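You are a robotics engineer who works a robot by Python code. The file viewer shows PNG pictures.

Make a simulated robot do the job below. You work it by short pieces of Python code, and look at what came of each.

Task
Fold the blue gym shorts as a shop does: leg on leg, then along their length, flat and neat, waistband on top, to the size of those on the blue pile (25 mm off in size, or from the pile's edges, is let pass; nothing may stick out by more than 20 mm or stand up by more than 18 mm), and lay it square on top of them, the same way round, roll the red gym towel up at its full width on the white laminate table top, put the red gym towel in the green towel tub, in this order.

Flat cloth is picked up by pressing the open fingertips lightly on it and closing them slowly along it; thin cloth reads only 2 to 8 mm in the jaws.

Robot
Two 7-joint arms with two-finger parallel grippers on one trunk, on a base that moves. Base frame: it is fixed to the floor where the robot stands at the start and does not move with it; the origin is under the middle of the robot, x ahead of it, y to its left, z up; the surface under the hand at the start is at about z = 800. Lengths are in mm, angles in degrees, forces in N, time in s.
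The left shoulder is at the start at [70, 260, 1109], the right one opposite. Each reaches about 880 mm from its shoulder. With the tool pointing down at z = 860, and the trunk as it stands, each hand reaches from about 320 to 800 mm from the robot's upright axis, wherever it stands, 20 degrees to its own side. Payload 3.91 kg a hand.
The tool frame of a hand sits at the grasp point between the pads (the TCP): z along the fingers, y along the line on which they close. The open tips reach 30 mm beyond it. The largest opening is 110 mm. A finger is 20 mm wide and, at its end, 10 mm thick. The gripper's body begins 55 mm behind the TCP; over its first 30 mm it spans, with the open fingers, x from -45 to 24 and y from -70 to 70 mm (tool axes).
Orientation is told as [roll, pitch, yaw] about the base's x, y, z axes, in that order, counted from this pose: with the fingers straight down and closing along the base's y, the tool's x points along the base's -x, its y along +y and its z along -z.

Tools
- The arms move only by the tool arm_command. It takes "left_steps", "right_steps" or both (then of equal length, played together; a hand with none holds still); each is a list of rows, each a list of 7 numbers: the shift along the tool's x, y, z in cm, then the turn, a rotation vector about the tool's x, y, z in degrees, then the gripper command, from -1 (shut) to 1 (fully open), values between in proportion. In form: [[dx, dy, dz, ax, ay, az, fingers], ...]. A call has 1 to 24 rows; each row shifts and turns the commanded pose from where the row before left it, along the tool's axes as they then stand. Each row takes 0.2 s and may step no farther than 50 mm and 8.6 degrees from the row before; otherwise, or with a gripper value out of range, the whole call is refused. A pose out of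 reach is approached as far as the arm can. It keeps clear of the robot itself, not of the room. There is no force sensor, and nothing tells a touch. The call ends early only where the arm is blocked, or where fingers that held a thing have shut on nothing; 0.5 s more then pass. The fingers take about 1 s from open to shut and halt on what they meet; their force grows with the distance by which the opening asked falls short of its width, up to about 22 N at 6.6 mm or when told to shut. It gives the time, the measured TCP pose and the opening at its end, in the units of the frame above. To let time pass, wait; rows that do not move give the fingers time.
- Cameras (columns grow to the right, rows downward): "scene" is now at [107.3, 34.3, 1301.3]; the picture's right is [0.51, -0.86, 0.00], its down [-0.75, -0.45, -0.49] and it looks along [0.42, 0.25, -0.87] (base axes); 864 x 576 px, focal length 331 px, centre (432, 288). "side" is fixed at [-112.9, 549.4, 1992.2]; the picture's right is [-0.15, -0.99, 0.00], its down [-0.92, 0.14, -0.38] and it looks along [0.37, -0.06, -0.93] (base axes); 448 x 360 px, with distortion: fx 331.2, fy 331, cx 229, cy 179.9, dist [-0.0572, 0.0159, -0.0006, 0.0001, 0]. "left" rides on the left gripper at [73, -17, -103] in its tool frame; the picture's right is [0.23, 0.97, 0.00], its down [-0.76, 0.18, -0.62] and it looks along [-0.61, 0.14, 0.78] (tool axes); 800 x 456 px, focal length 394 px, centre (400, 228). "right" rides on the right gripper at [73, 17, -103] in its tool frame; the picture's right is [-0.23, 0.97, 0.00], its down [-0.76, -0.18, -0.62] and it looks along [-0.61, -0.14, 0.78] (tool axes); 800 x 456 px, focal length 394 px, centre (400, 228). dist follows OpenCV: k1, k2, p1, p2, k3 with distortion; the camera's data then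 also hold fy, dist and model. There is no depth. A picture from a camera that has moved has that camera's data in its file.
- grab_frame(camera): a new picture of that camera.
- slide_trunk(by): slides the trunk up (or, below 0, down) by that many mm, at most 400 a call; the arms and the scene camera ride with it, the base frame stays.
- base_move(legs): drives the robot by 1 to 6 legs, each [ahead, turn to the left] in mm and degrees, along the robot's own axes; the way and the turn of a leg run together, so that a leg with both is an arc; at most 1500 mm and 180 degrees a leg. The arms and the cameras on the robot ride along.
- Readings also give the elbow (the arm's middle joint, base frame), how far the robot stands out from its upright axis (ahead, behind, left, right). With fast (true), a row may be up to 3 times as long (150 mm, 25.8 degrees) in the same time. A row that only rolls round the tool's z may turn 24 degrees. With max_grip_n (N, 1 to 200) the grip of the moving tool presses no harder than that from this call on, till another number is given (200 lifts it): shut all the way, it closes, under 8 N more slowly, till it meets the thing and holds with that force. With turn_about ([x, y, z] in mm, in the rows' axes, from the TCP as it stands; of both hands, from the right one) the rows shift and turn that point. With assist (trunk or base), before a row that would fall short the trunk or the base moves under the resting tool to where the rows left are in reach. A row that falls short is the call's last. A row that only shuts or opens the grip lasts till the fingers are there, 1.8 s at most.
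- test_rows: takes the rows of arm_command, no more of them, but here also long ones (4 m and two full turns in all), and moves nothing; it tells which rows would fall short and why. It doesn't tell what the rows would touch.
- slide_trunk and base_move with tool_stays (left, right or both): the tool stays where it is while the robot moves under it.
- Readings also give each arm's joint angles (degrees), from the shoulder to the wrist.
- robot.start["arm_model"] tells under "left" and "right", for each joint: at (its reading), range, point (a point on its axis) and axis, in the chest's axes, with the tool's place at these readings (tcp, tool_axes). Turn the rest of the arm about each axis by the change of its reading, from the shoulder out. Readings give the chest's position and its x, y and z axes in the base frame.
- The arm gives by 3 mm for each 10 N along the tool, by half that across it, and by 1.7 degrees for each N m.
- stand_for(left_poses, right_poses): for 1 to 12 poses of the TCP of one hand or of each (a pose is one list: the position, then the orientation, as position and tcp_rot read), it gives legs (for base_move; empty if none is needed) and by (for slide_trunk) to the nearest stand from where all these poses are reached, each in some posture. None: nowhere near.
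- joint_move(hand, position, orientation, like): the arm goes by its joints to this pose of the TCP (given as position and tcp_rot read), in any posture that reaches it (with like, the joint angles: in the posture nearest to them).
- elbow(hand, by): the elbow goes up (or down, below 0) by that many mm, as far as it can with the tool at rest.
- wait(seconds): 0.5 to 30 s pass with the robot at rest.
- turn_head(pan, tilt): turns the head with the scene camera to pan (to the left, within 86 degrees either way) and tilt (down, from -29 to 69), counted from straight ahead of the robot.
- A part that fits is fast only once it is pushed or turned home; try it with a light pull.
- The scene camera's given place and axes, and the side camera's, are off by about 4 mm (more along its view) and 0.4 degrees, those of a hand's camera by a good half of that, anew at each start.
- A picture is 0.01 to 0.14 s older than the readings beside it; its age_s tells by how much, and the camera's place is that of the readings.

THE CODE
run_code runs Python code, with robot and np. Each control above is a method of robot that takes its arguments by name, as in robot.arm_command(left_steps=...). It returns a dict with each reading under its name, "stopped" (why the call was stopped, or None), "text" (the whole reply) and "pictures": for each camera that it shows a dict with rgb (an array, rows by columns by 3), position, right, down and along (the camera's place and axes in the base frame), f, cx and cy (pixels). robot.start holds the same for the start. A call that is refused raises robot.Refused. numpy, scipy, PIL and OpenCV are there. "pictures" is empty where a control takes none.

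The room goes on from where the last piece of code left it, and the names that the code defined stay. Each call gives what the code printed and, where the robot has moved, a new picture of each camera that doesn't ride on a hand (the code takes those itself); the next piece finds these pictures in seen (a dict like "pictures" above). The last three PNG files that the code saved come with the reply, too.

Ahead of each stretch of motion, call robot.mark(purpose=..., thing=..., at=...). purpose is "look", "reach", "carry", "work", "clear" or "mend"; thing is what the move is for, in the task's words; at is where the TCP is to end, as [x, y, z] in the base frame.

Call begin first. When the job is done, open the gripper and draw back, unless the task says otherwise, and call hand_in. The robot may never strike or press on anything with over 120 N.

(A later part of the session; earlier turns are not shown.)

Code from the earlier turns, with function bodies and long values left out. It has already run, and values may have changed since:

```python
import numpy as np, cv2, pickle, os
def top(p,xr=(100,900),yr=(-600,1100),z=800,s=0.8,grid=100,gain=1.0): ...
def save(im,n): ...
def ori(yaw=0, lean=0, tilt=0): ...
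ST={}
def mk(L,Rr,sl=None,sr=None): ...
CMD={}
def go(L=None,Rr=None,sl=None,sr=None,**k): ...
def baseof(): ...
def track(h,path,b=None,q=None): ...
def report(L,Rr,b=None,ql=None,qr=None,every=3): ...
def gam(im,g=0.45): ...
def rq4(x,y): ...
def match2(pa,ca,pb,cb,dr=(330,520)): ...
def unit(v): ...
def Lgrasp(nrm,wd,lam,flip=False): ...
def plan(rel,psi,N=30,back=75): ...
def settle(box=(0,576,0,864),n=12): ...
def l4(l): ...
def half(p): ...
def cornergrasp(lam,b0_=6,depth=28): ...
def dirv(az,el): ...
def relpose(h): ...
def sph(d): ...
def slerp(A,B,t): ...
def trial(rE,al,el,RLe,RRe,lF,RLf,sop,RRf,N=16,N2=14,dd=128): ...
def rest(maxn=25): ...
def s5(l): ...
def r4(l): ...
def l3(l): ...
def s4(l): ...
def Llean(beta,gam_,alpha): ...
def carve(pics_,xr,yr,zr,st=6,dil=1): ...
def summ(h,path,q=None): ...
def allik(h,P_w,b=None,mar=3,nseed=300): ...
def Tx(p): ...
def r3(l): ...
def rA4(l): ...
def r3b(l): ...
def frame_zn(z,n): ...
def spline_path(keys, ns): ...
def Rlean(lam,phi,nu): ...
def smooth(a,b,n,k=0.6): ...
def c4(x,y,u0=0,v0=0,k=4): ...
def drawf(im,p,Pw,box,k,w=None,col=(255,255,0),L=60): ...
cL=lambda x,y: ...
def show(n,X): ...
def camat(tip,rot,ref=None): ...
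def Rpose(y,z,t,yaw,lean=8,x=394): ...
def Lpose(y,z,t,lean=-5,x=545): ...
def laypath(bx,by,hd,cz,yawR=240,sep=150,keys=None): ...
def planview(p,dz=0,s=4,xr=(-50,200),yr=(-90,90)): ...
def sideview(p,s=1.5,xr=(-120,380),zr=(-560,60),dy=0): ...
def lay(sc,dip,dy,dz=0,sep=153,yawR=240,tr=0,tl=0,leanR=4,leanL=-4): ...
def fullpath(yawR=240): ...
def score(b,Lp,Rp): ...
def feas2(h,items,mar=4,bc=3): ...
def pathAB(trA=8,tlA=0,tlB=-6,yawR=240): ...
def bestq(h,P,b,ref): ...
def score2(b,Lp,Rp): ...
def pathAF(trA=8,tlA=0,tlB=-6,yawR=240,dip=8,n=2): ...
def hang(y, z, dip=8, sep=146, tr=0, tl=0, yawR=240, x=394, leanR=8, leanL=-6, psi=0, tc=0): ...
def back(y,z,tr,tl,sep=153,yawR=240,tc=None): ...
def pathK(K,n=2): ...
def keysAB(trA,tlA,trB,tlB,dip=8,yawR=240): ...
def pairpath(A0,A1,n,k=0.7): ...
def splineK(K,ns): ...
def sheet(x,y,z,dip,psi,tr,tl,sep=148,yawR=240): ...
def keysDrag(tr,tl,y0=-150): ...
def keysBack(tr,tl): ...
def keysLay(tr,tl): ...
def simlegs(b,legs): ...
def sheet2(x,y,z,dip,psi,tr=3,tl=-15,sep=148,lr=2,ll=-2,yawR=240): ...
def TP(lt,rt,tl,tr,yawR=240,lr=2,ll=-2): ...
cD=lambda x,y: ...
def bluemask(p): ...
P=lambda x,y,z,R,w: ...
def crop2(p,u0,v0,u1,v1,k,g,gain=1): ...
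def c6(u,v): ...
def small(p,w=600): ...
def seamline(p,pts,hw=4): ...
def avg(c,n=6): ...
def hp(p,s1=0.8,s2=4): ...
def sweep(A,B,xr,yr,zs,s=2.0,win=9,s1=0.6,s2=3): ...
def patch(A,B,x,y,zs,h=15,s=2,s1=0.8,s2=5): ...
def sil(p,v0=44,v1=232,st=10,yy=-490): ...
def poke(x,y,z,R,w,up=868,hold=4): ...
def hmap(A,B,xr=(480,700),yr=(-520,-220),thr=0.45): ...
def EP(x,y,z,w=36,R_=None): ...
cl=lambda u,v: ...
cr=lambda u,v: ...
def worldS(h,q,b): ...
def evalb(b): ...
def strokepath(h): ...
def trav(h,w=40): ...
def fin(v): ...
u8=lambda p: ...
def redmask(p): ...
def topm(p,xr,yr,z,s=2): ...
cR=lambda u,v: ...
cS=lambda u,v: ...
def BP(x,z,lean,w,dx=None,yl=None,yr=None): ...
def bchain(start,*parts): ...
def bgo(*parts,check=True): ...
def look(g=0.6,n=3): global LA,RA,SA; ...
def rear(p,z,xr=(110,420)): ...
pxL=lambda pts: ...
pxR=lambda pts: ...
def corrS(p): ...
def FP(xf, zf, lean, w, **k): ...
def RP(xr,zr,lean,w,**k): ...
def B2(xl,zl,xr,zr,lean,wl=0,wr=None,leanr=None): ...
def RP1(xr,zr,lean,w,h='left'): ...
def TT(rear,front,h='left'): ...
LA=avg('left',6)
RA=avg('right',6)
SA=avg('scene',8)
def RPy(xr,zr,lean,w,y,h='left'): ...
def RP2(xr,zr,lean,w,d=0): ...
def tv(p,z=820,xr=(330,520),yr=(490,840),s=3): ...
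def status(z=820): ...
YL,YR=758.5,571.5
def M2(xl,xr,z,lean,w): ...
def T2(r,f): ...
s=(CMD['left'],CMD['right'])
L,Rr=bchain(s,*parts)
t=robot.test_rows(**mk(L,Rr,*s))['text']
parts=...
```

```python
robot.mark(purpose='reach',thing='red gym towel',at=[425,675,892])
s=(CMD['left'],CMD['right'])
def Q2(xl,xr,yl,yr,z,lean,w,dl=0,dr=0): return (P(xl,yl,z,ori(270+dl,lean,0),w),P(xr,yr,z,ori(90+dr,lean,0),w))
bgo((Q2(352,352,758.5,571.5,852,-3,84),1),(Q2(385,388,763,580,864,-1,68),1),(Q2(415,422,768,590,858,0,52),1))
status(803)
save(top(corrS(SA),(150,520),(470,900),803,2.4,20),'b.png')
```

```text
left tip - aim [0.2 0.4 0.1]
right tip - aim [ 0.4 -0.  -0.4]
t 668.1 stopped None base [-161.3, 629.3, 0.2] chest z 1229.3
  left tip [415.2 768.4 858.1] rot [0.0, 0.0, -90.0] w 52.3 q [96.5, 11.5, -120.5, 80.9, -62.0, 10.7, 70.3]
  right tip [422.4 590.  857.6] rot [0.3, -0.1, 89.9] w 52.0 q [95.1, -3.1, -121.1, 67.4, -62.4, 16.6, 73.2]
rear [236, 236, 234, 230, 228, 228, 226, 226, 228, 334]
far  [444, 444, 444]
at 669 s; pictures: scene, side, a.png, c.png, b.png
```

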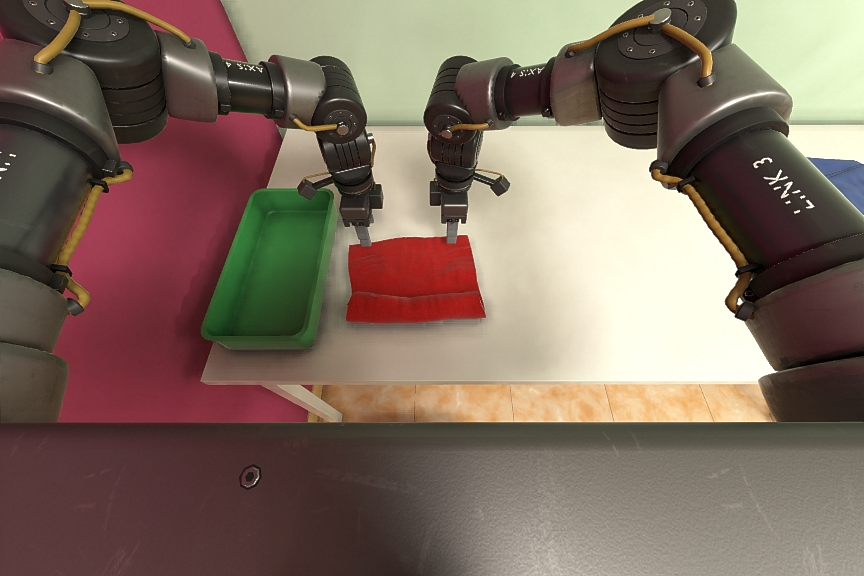

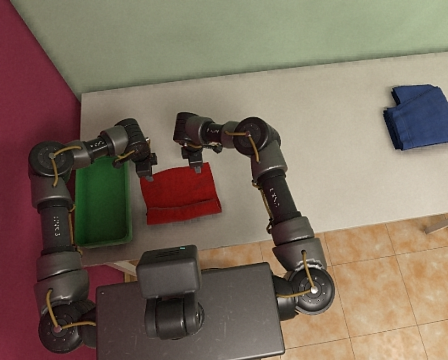

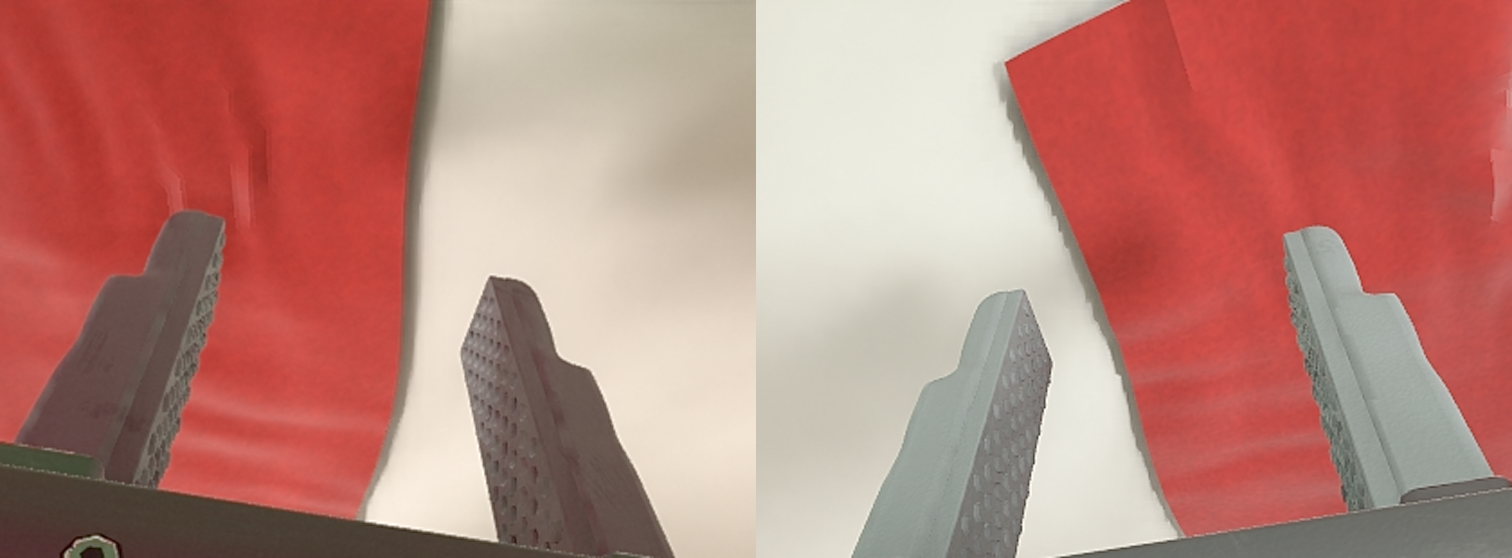

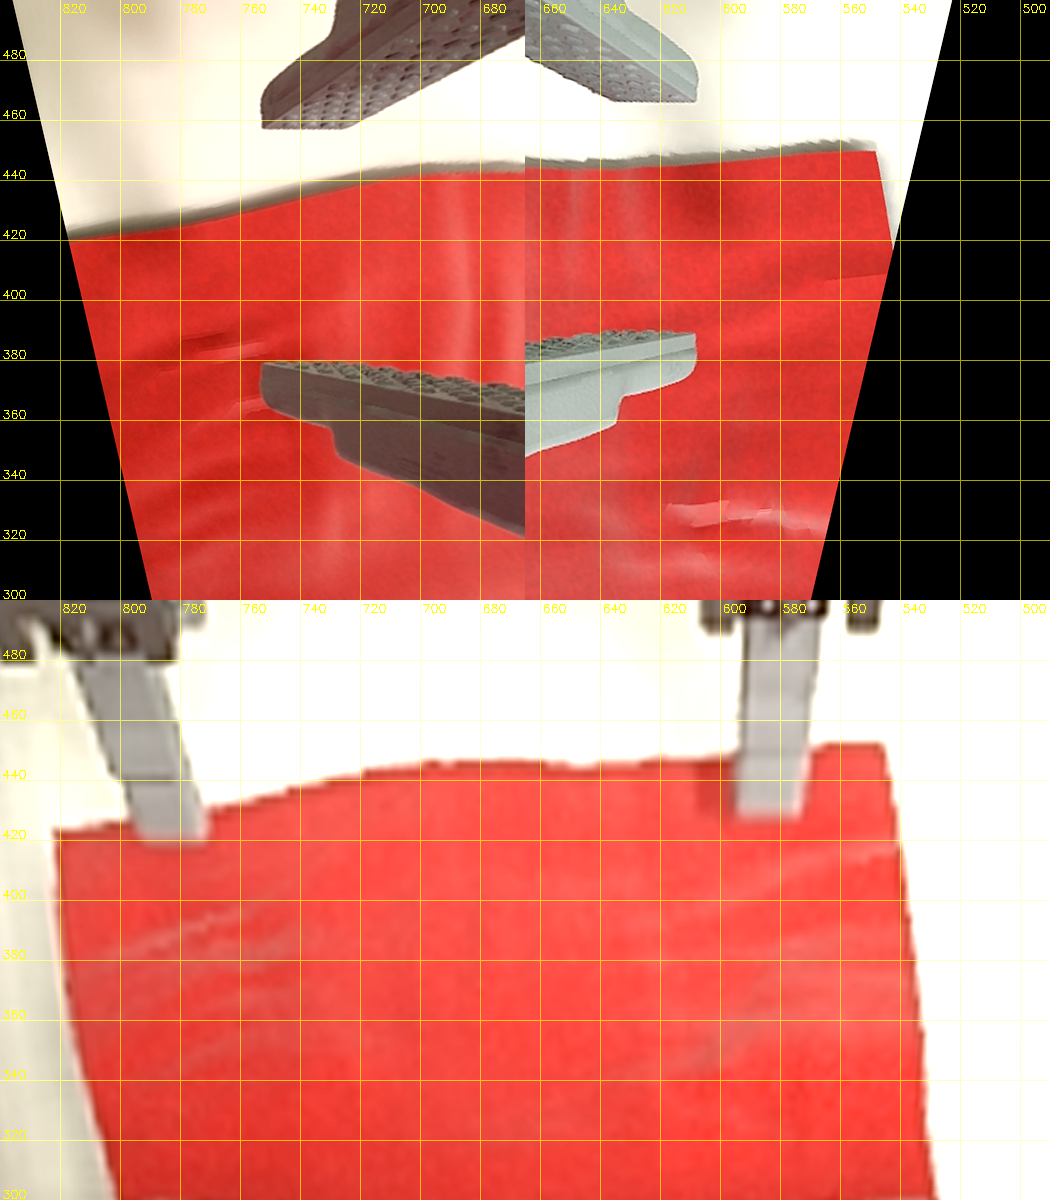

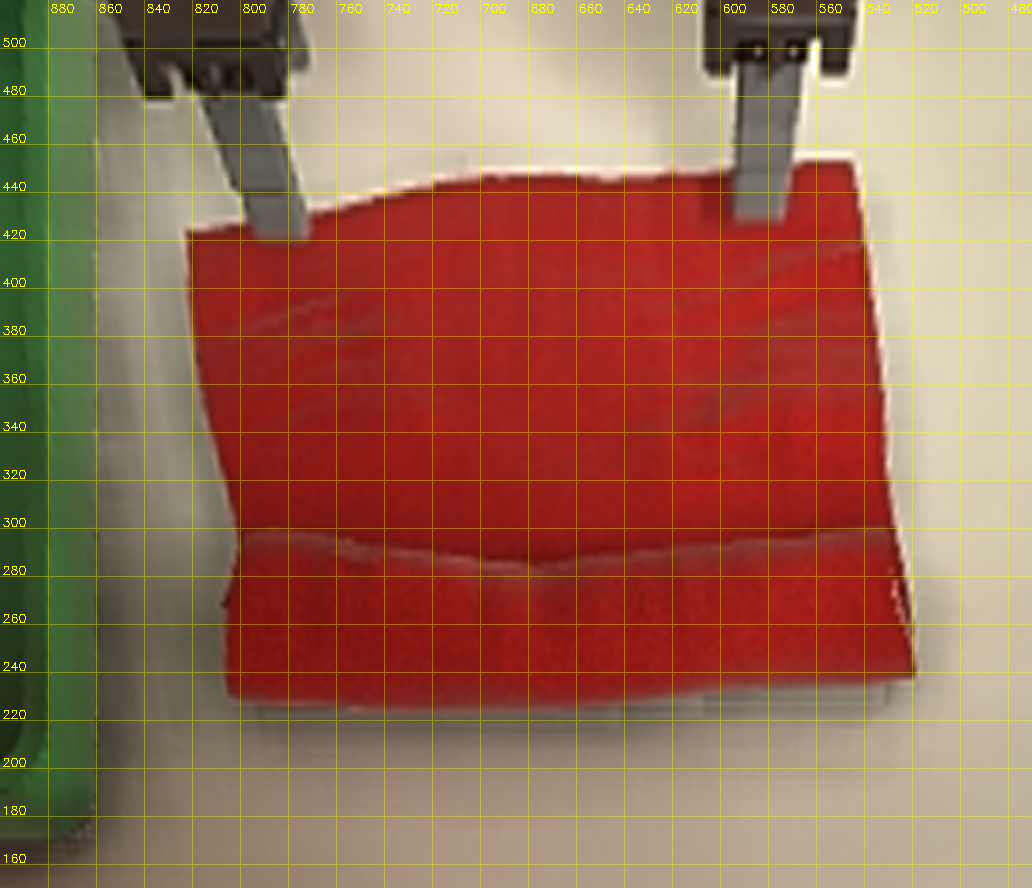

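```python
robot.mark(purpose='reach',thing='red gym towel',at=[423,685,831])
bgo((Q2(412,434,787,581,822,0,38),1),(Q2(411.5,435.5,790,580,806,0,36),1),(Q2(411.5,435.5,790,580,800.8,0,36),1),(Q2(411.5,435.5,790,580,800.8,0,36),1))
look()
a0=np.hstack([crop2(LA,280,60,560,240,2.7,0.6,1.2),crop2(RA,250,60,530,240,2.7,0.6,1.2)]); save(a0,'a.png')
```

```text
left tip - aim [-0.2  1.1  2.7]
right tip - aim [ 0.4 -0.1  2.3]
t 669.9 stopped None base [-161.3, 629.3, 0.2] chest z 1230.0
  left tip [411.3 791.1 803.5] rot [0.0, 0.0, -90.0] w 36.2 q [91.2, 12.9, -123.9, 78.5, -57.2, 7.6, 67.5]
  right tip [435.9 579.9 803.1] rot [0.2, -0.1, 89.9] w 36.2 q [88.6, -5.0, -124.9, 57.9, -58.8, 16.7, 68.0]
at 670 s; pictures: scene, side, a.png
```

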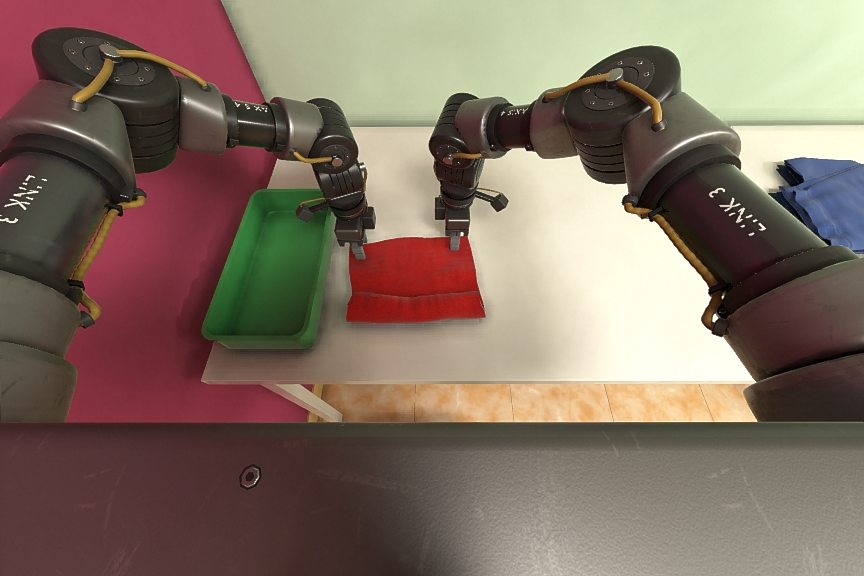

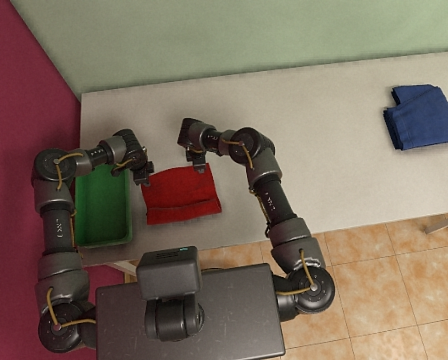

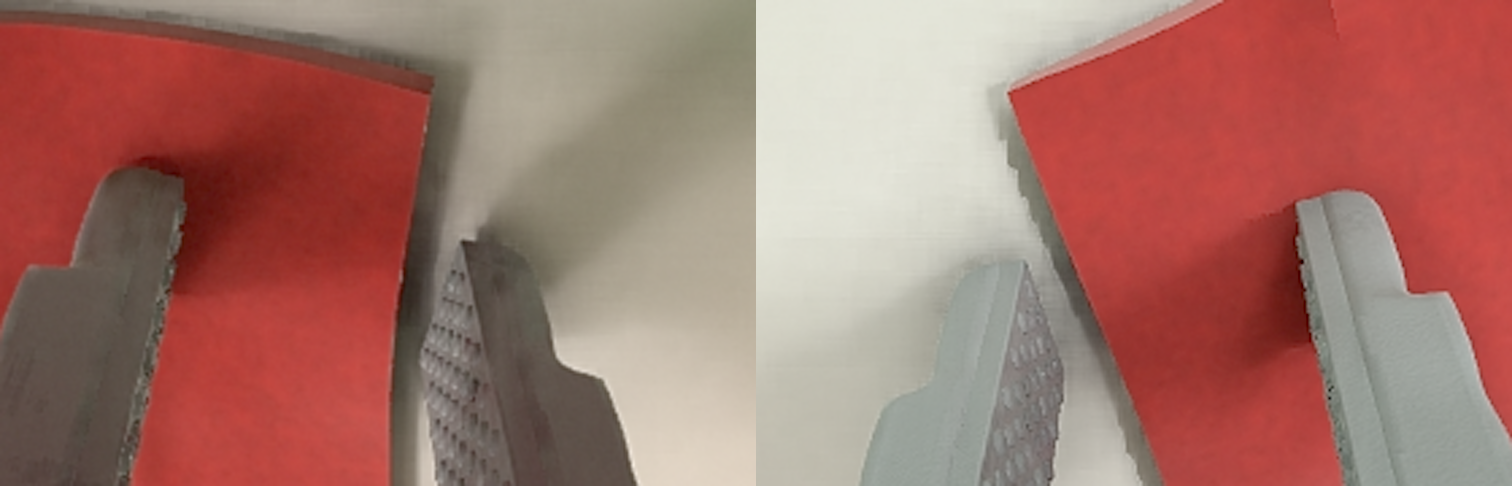

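```python
robot.mark(purpose='reach',thing='red gym towel',at=[424,685,831])
s=(CMD['left'],CMD['right'])
parts=[(Q2(411,435,790,580,799.9,-5,34),1),(Q2(409.5,433.5,790,580,800.1,-5,27),1),(Q2(409.5,433.5,790,580,800.4,-5,20),1),(Q2(409.5,433.5,790,580,800.7,-5,13),1),(Q2(409.5,433.5,790,580,801.3,-5,0),1),(Q2(409.5,433.5,790,580,801.5,-5,0),1)]
L,Rr=bchain(s,*parts)
go(L,Rr,sl=s[0],sr=s[1],max_grip_n=12)
look()
a0=np.hstack([crop2(LA,280,60,560,240,2.7,0.6,1.2),crop2(RA,250,60,530,240,2.7,0.6,1.2)]); save(a0,'a.png')
```

```text
left tip - aim [-0.3  0.8  1.7]
right tip - aim [0.6 0.6 2.8]
t 673.1 stopped None base [-161.3, 629.3, 0.2] chest z 1229.8
  left tip [409.2 790.8 803.2] rot [-5.0, -0.2, -89.8] w 3.5 q [90.6, 10.9, -124.3, 72.5, -59.3, 14.9, 64.2]
  right tip [434.1 580.6 804.3] rot [5.0, -0.1, 89.9] w 7.5 q [87.7, -8.0, -127.2, 49.6, -61.2, 25.6, 63.5]
at 673 s; pictures: scene, side, a.png
```

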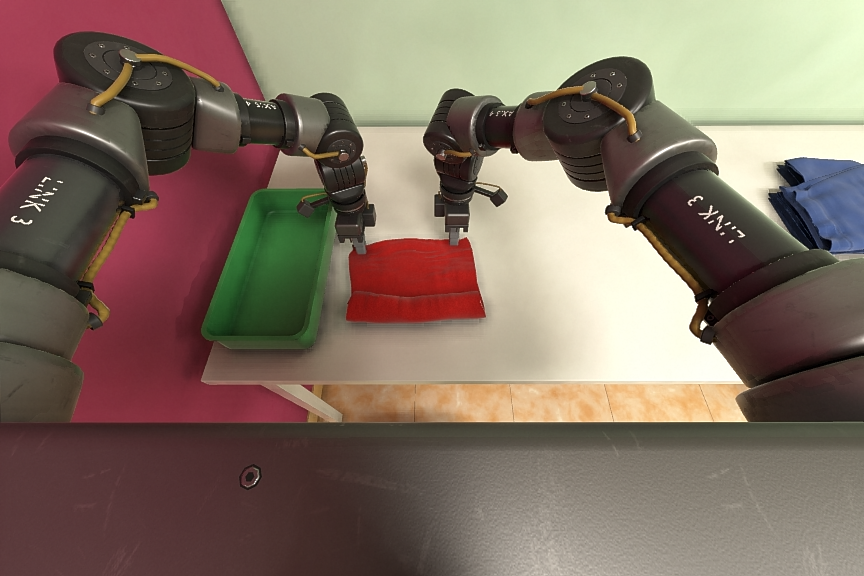

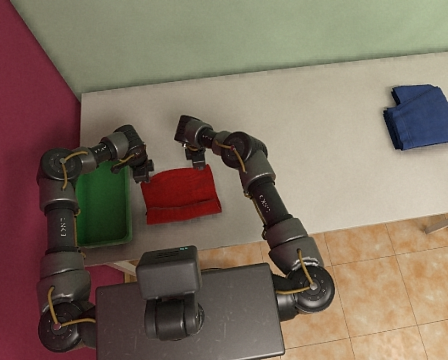

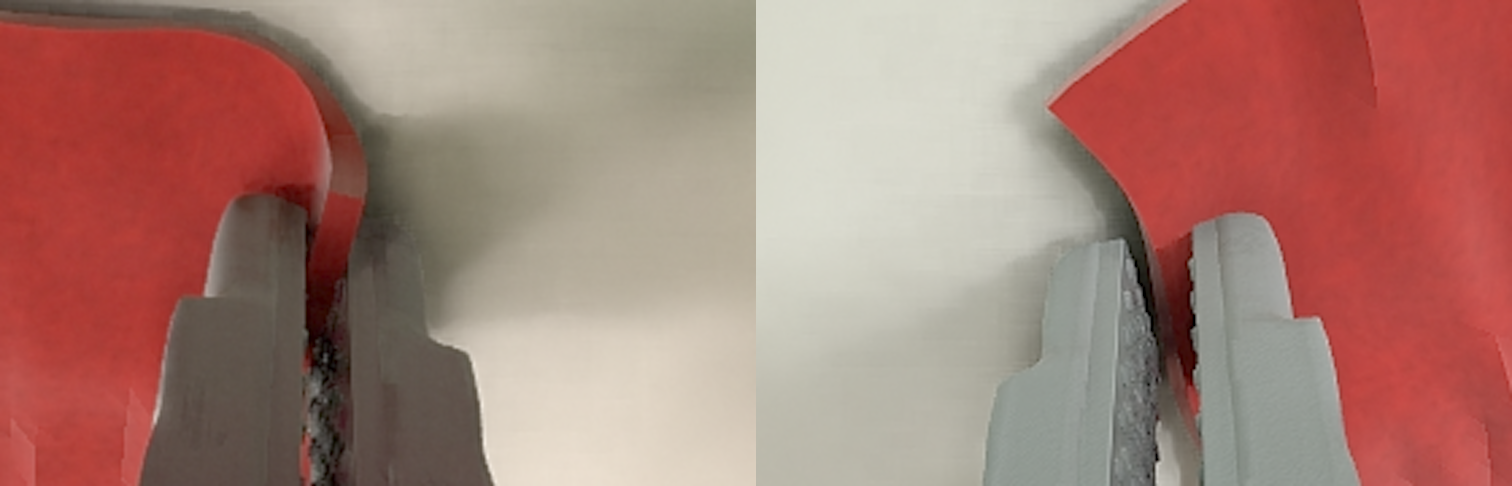

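```python
RA=avg('right',5);LA=avg('left',5)
save(np.hstack([crop2(RA,330,70,470,260,5,0.5,1.3),crop2(LA,330,70,470,260,5,0.5,1.3)]),'a.png')
save(gam(top(RA,(360,480),(520,680),804,6,20),0.6),'b.png')
```

```text
at 673 s; pictures: a.png, b.png
```

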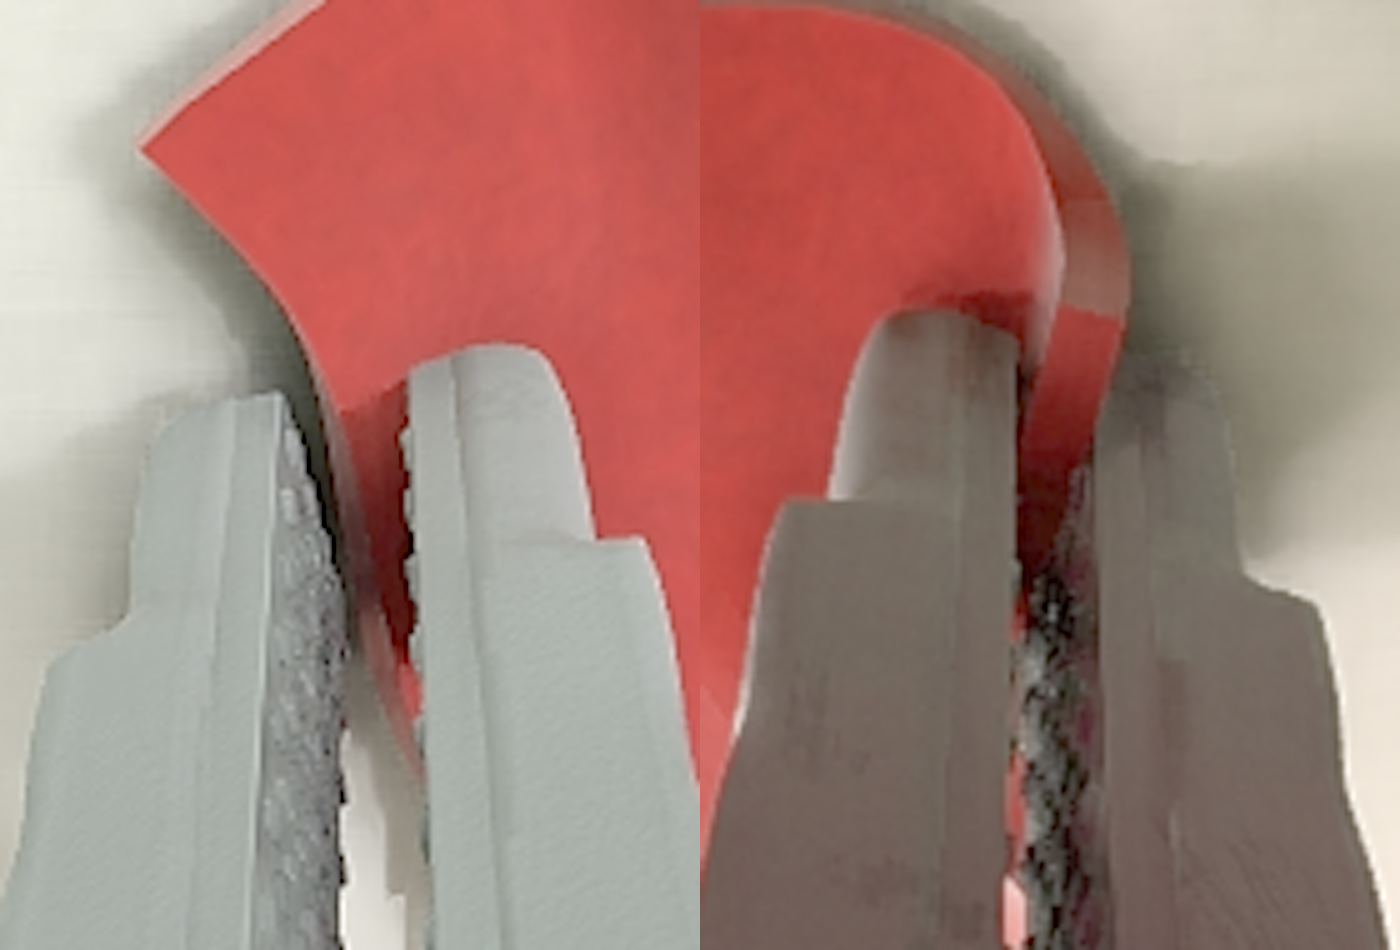

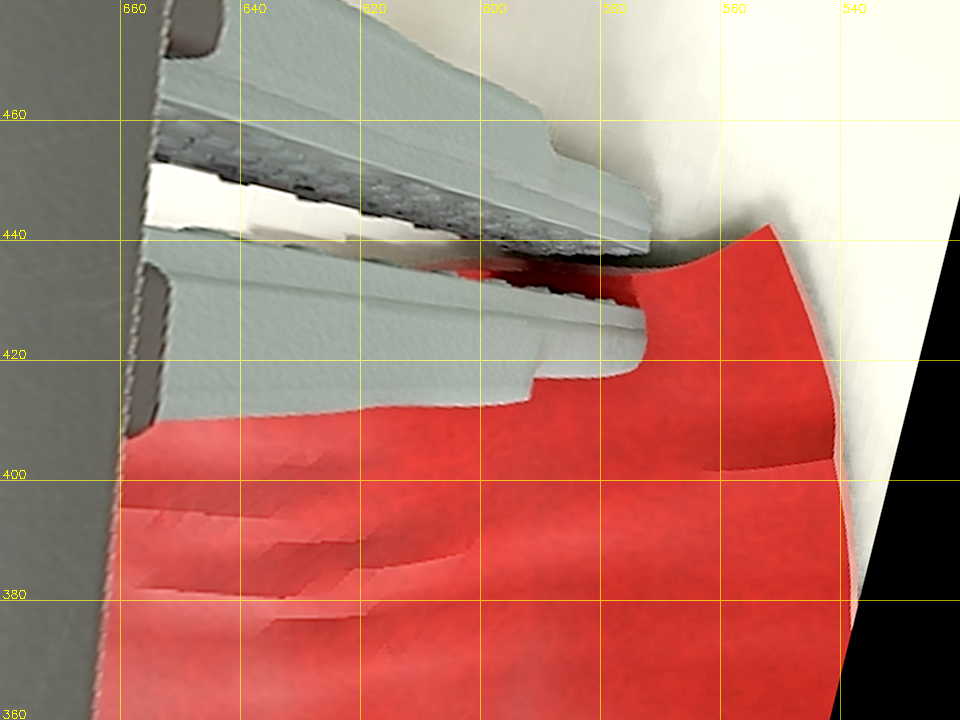

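```python
robot.mark(purpose='work',thing='red gym towel',at=[420,685,851])
s=(CMD['left'],CMD['right'])
parts=[(Q2(409,433,790,580,805,-5,0),1),(Q2(408,432,790,580,811,-5,0),1),(Q2(406,430,790,580,821,-5,0),1)]
L,Rr=bchain(s,*parts)
r=go(L,Rr,sl=s[0],sr=s[1])
look()
a0=np.hstack([crop2(LA,280,60,560,240,2.7,0.6,1.2),crop2(RA,250,60,530,240,2.7,0.6,1.2)]); save(a0,'a.png')
```

```text
left tip - aim [-0.1  1.1 -0.6]
right tip - aim [ 0.6 -0.2 -0.3]
t 674.3 stopped None base [-161.3, 629.3, 0.2] chest z 1229.7
  left tip [405.9 791.1 820.4] rot [-5.1, -0.1, -89.8] w 3.4 q [92.5, 12.0, -123.1, 75.7, -60.8, 14.7, 65.5]
  right tip [430.6 579.8 820.7] rot [4.9, -0.1, 89.9] w 3.0 q [89.8, -6.2, -124.8, 54.3, -62.5, 23.8, 65.0]
at 674 s; pictures: scene, side, a.png
```

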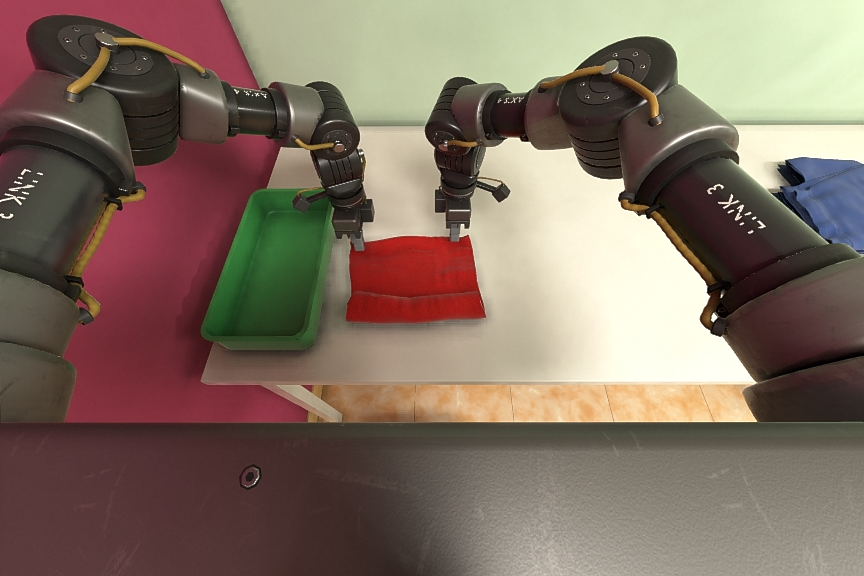

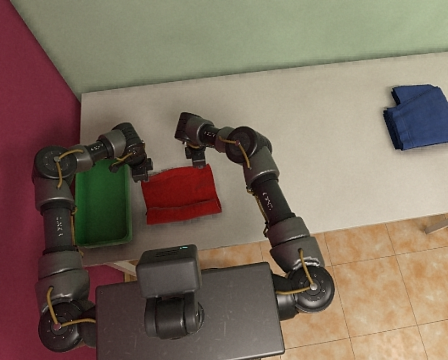

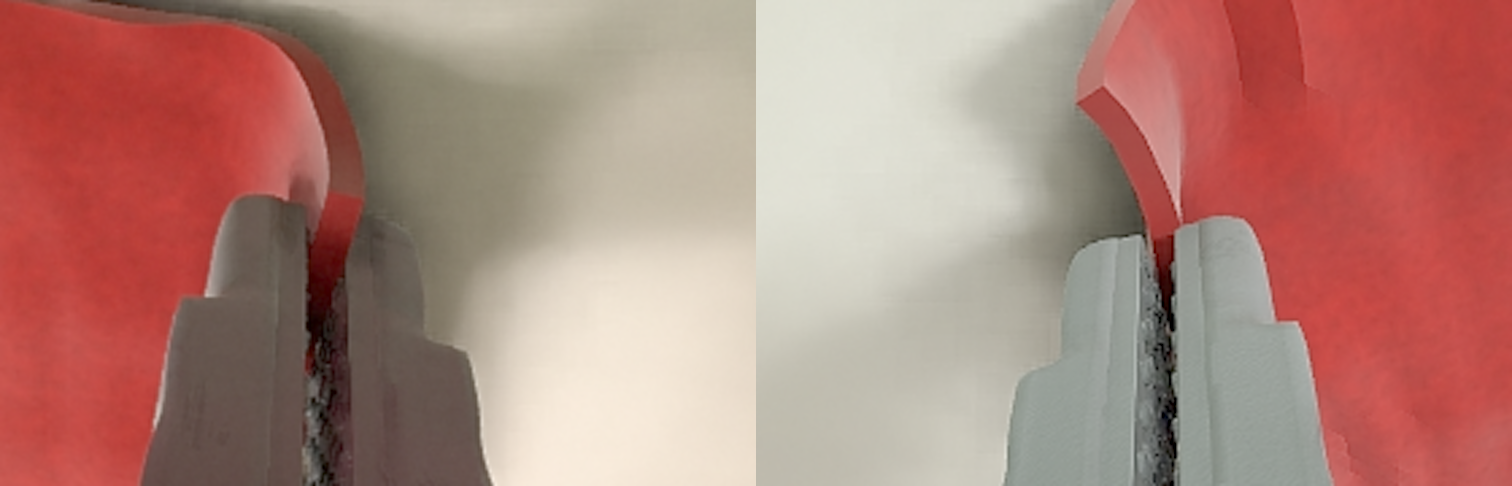

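```python
WR={'left':dict(cf=(264,821),cr=(237,821),r=20,L=150),'right':dict(cf=(259,822),cr=(243,822),r=22,L=185)}
def inv(h,a,slack=0):
    g=WR[h];al=np.radians(a);c=np.array(g['cf'] if a<=180 else g['cr'],float)
    l=g['L']-g['r']*al-slack-(0 if a<=180 else g['cf'][0]-g['cr'][0])
    return c+g['r']*np.array([np.sin(al),-np.cos(al)])+l*np.array([np.cos(al),np.sin(al)])
def WP(a,slack,lean,dy):
    l=inv('left',a,slack);r=inv('right',a,slack)
    return (P(l[0],790+dy,l[1],ori(270,lean,0),0),P(r[0],580+dy+2,r[1],ori(90,lean,0),0))
A=[(18,9,-5,-2),(32,10,-5,-5),(47,10,-4,-8),(63,9,-3,-11),(80,8,-1,-14),(98,6,2,-17),(116,4,5,-19),(134,2,9,-20)]
parts=[(WP(*a),1) for a in A]
for p,_ in parts: print(p[0][0].round(),p[1][0].round(),round(np.linalg.norm(p[0][0]-p[1][0])))
s=(CMD['left'],CMD['right']); L,Rr=bchain(s,*parts,(WP(155,0,14,-20),1),(WP(178,0,18,-20),2),(WP(198,4,22,-20),1))
print(L[-1][0],Rr[-1][0],[round(np.linalg.norm(b[0]-a[0])) for a,b in zip(Rr,Rr[1:])])
report(L,Rr,every=2)
print(robot.test_rows(**mk(L,Rr,*s))['text'][:600])
```

```text
[398. 788. 844.] [427. 580. 853.] 210
[384. 785. 872.] [409. 577. 890.] 210
[363. 782. 898.] [382. 574. 922.] 210
[336. 779. 918.] [348. 571. 947.] 210
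[304. 776. 930.] [306. 568. 962.] 211
[269. 773. 933.] [261. 565. 965.] 211
[236. 771. 925.] [219. 563. 954.] 211
[208. 770. 908.] [183. 562. 932.] 211
[183.3762423  770.         824.60582942] [151.58283932 562.         815.42893286] [41, 42, 43, 44, 45, 44, 42, 47, 24, 24, 34]
0 [95, 13, -122, 79, -62, 15, 67] 0 [94, -5, -123, 59, -64, 24, 67] 0 pair 110 body 75 45
2 [103, 16, -121, 95, -63, 14, 78] 0 [104, 2, -120, 82, -63, 22, 81] 0 pair 110 body 79 54
4 [109, 18, -120, 113, -61, 8, 92] 0 [112, 6, -117, 107, -61, 15, 99] 0 pair 111 body 81 58
6 [110, 15, -120, 132, -61, -6, 111] 0 [115, 3, -116, 129, -59, 1, 122] 0 pair 111 body 75 50
8 [115, -10, -145, 142, -39, -32, 131] 4 [110, -16, -123, 142, -62, -23, 150] 0 pair 110 body 29 19
10 [104, -14, -145, 142, -53, -42, 143] 2 [96, -21, -127, 140, -78, -32, 162] 0 pair 110 body 28 17
11 [95, -13, -142, 141, -71, -47, 154] 0 [89, -21, -132, 135, -82, -38, 161] 6 pair 111 body 32 17
every row is in reach
at 674 s; pictures: scene, side
```

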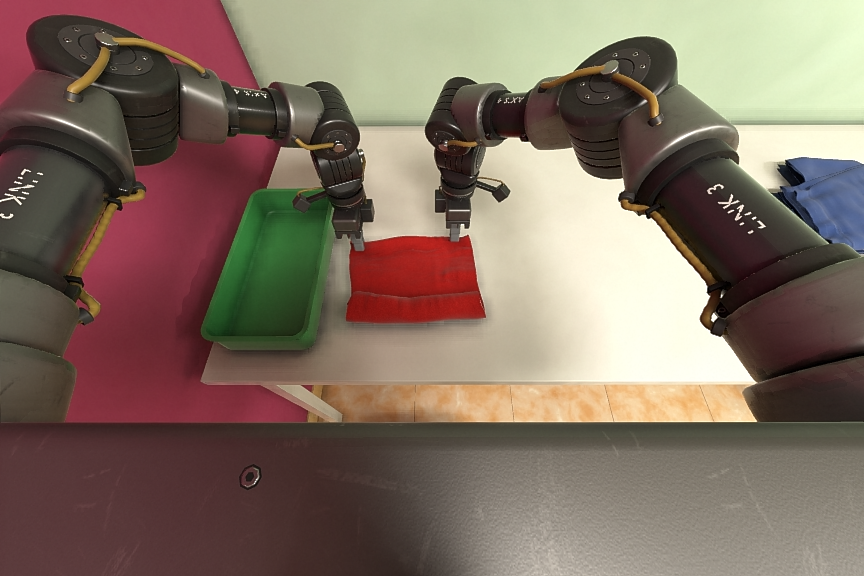

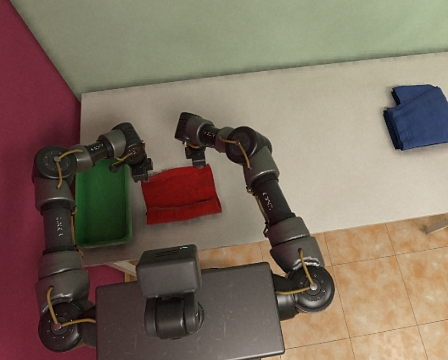

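```python
A=[(18,9,-5,-2),(32,10,-5,-5),(47,10,-5,-8),(63,9,-4,-11),(80,8,-3,-14),(98,6,-2,-17),(116,4,-1,-19),(134,2,0,-20)]
parts=[(WP(*a),1) for a in A]
s=(CMD['left'],CMD['right']); L,Rr=bchain(s,*parts,(WP(155,0,1,-20),1),(WP(178,0,3,-20),2),(WP(198,4,5,-20),1))
report(L,Rr,every=2)
b=baseof(); print([round(float((lambda S:(S[:,1]+S[:,3]).max())(worldS('left',q,b)))) for q,e in track('left',L)])
print(robot.test_rows(**mk(L,Rr,*s))['text'][:600])
print({k:v for k,v in ST.items() if 'elbow' in k or 'stands' in k})
```

```text
0 [95, 13, -122, 79, -62, 15, 67] 0 [94, -5, -123, 59, -64, 24, 67] 0 pair 110 body 75 45
2 [103, 15, -121, 93, -63, 15, 77] 0 [104, 2, -120, 81, -63, 23, 80] 0 pair 110 body 79 53
4 [108, 18, -120, 112, -61, 11, 91] 0 [112, 6, -117, 105, -61, 18, 98] 0 pair 111 body 81 58
6 [109, 17, -120, 127, -60, 2, 106] 0 [113, 6, -115, 125, -58, 8, 117] 0 pair 111 body 79 56
8 [103, 12, -123, 136, -60, -12, 116] 0 [106, -2, -119, 135, -59, -9, 131] 0 pair 111 body 73 46
10 [97, 10, -125, 135, -61, -21, 118] 0 [97, -5, -122, 133, -62, -18, 133] 0 pair 111 body 71 43
11 [94, 10, -126, 133, -63, -25, 117] 0 [92, -5, -124, 129, -64, -23, 130] 0 pair 111 body 71 44
[1006, 1015, 1023, 1033, 1039, 1039, 1033, 1020, 1003, 996, 990, 990]
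every row is in reach
{'left_elbow': [285.0, 943.0, 1229.0], 'right_elbow': [283.0, 436.0, 1211.0], 'stands out': [660.0, 280.0, 400.0, 320.0]}
at 674 s; pictures: scene, side
```

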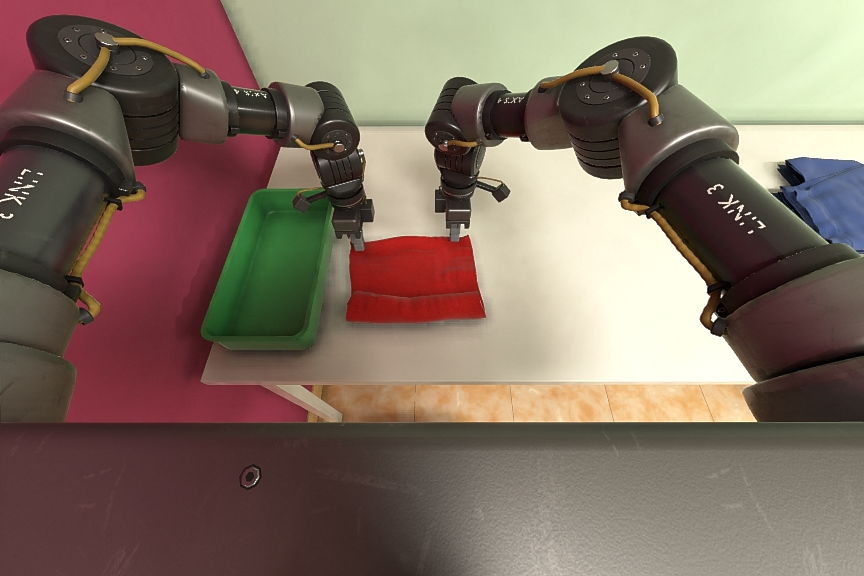

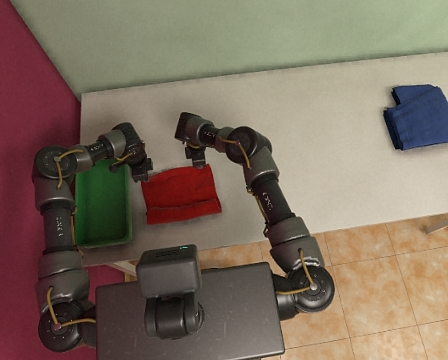

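```python
def WP(a,slack,lean,dy,tl=0):
    l=inv('left',a,slack);r=inv('right',a,slack)
    return (P(l[0],790+dy,l[1],ori(270,lean,tl),0),P(r[0],580+dy+2,r[1],ori(90,lean,0),0))
A=[(18,9,-5,-4,2),(32,10,-5,-9,4.5),(47,10,-5,-14,6.5),(63,9,-4,-17,8),(80,8,-3,-19,8),(98,6,-2,-20,8),(116,4,-1,-20,6),(134,2,0,-20,3)]
parts=[(WP(*a),1) for a in A]
s=(CMD['left'],CMD['right']); L,Rr=bchain(s,*parts)
report(L,Rr,every=2)
print([round(float((lambda S:(S[:,1]+S[:,3]).max())(worldS('left',q,b)))) for q,e in track('left',L)])
t=robot.test_rows(**mk(L,Rr,*s))['text'];print(t[:300]); assert 'every row is in reach' in t
robot.mark(purpose='work',thing='red gym towel',at=[196,666,950])
go(L,Rr,sl=s[0],sr=s[1])
print({k:v for k,v in ST.items() if 'elbow' in k or 'stands' in k})
look(); save(np.hstack([gam(LA['rgb'],0.6),gam(RA['rgb'],0.6)]),'a.png'); save(crop2(SA,300,220,540,380,5,0.6,1.1),'b.png')
```

```text
0 [95, 11, -123, 78, -63, 15, 68] 0 [94, -4, -123, 60, -64, 24, 67] 0 pair 103 body 72 45
2 [104, 9, -125, 91, -65, 17, 80] 0 [104, 2, -120, 82, -63, 23, 80] 0 pair 86 body 67 55
4 [111, 9, -124, 109, -63, 14, 95] 0 [112, 7, -117, 106, -61, 18, 97] 0 pair 81 body 65 59
6 [111, 10, -122, 125, -61, 5, 109] 0 [113, 6, -115, 125, -58, 8, 116] 0 pair 88 body 67 56
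7 [108, 12, -122, 132, -60, -3, 114] 0 [111, 2, -116, 132, -58, 0, 125] 0 pair 100 body 70 51
[994, 987, 981, 980, 985, 986, 992, 998]
every row is in reach
left tip - aim [ 0.6  1.1 -0.4]
right tip - aim [ 0.5 -0.7 -0.1]
t 677.1 stopped None base [-161.3, 629.3, 0.2] chest z 1229.9
  left tip [208.7 771.1 907.3] rot [0.0, 3.1, -90.0] w 3.4 q [104.1, 13.9, -116.1, 132.0, -66.9, -3.0, 114.2]
  right tip [183.9 561.3 931.8] rot [0.0, 0.0, 89.9] w 3.0 q [104.9, 4.9, -108.3, 131.6, -67.6, 0.2, 124.4]
{'left_elbow': [276.0, 954.0, 1308.0], 'right_elbow': [279.0, 367.0, 1318.0], 'stands out': [520.0, 280.0, 400.0, 340.0]}
at 677 s; pictures: scene, side, a.png, b.png
```

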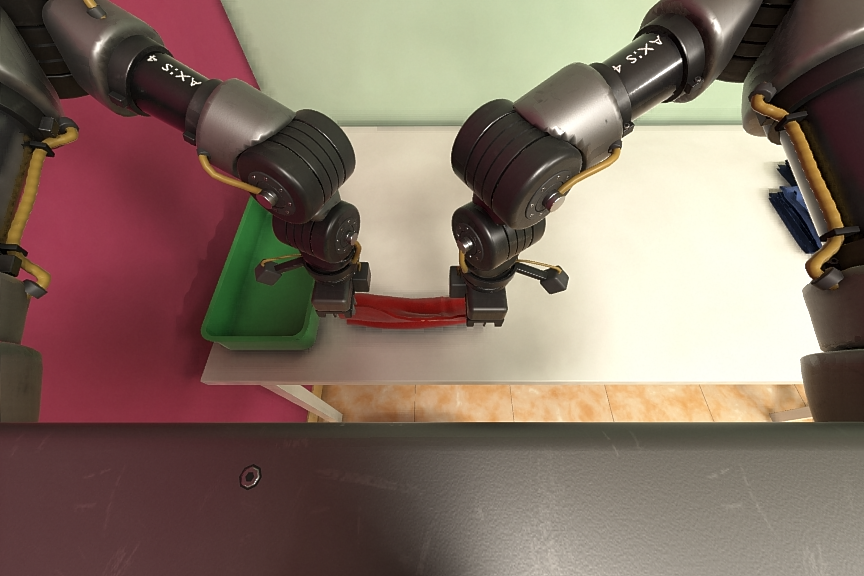

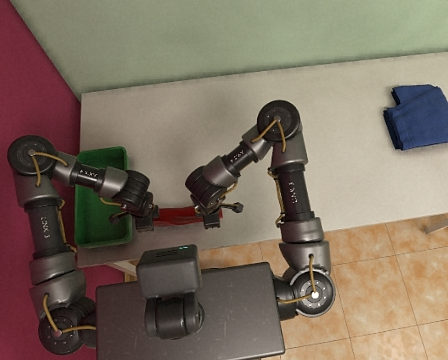

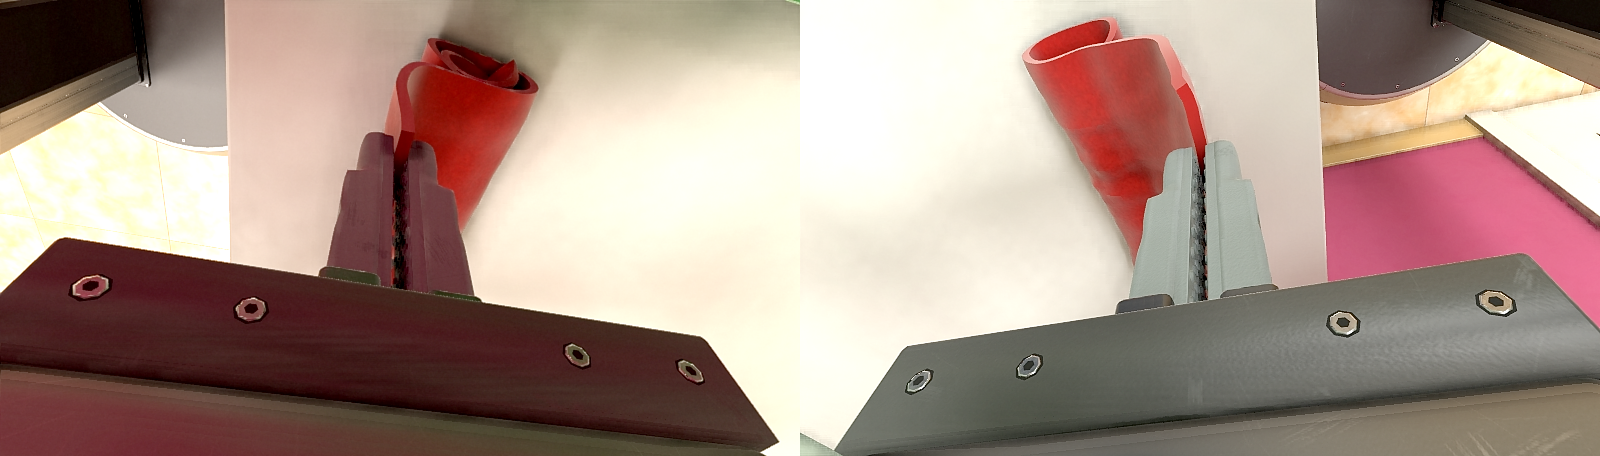

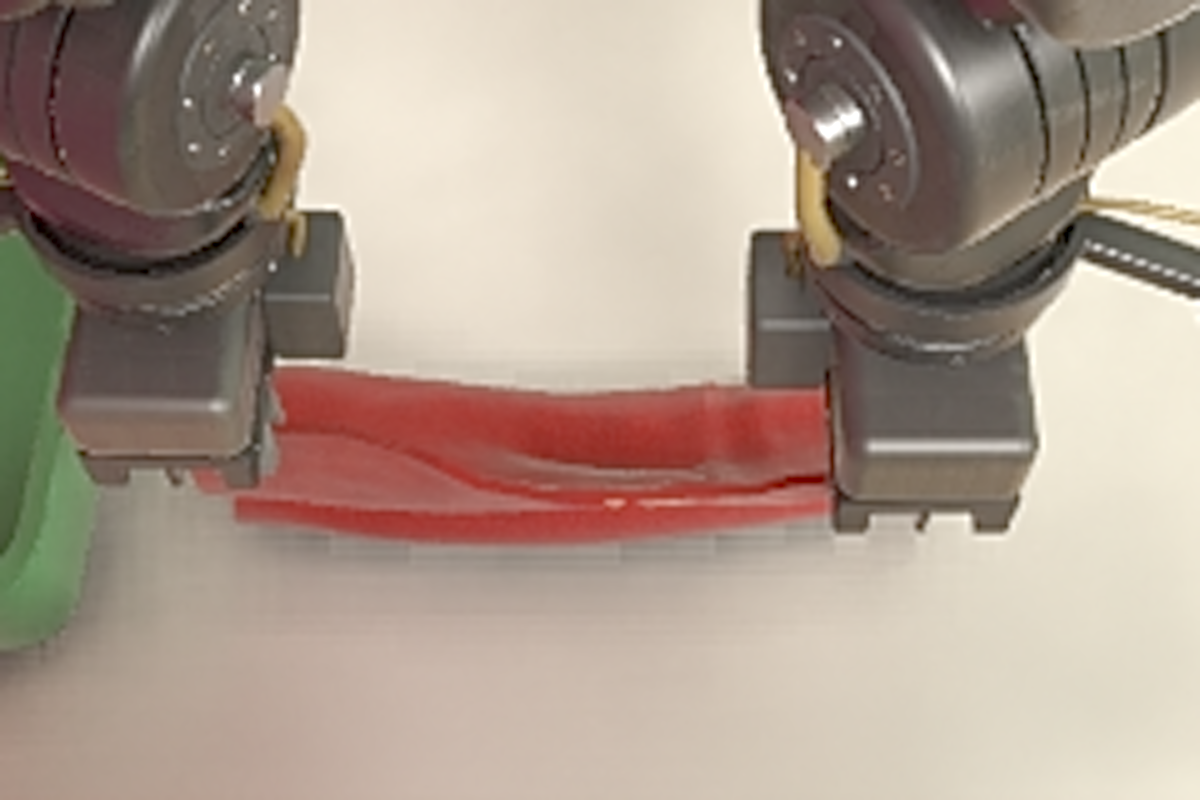

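```python
save(np.hstack([crop2(LA,370,10,570,190,3.8,0.55,1.2),crop2(RA,210,0,430,180,3.8,0.6,1.0)]),'a.png')
a=gam(top(LA,(150,330),(640,850),822,4,20),0.55);c=gam(top(RA,(150,330),(480,690),822,4,20),0.6)
save(np.hstack([a,c]),'b.png')
print(rear(corrS(SA),818,(110,500)))
```

```text
[None, 220, 215, 213, 208, 208, 208, 212, 218, None]
at 677 s; pictures: a.png, b.png
```

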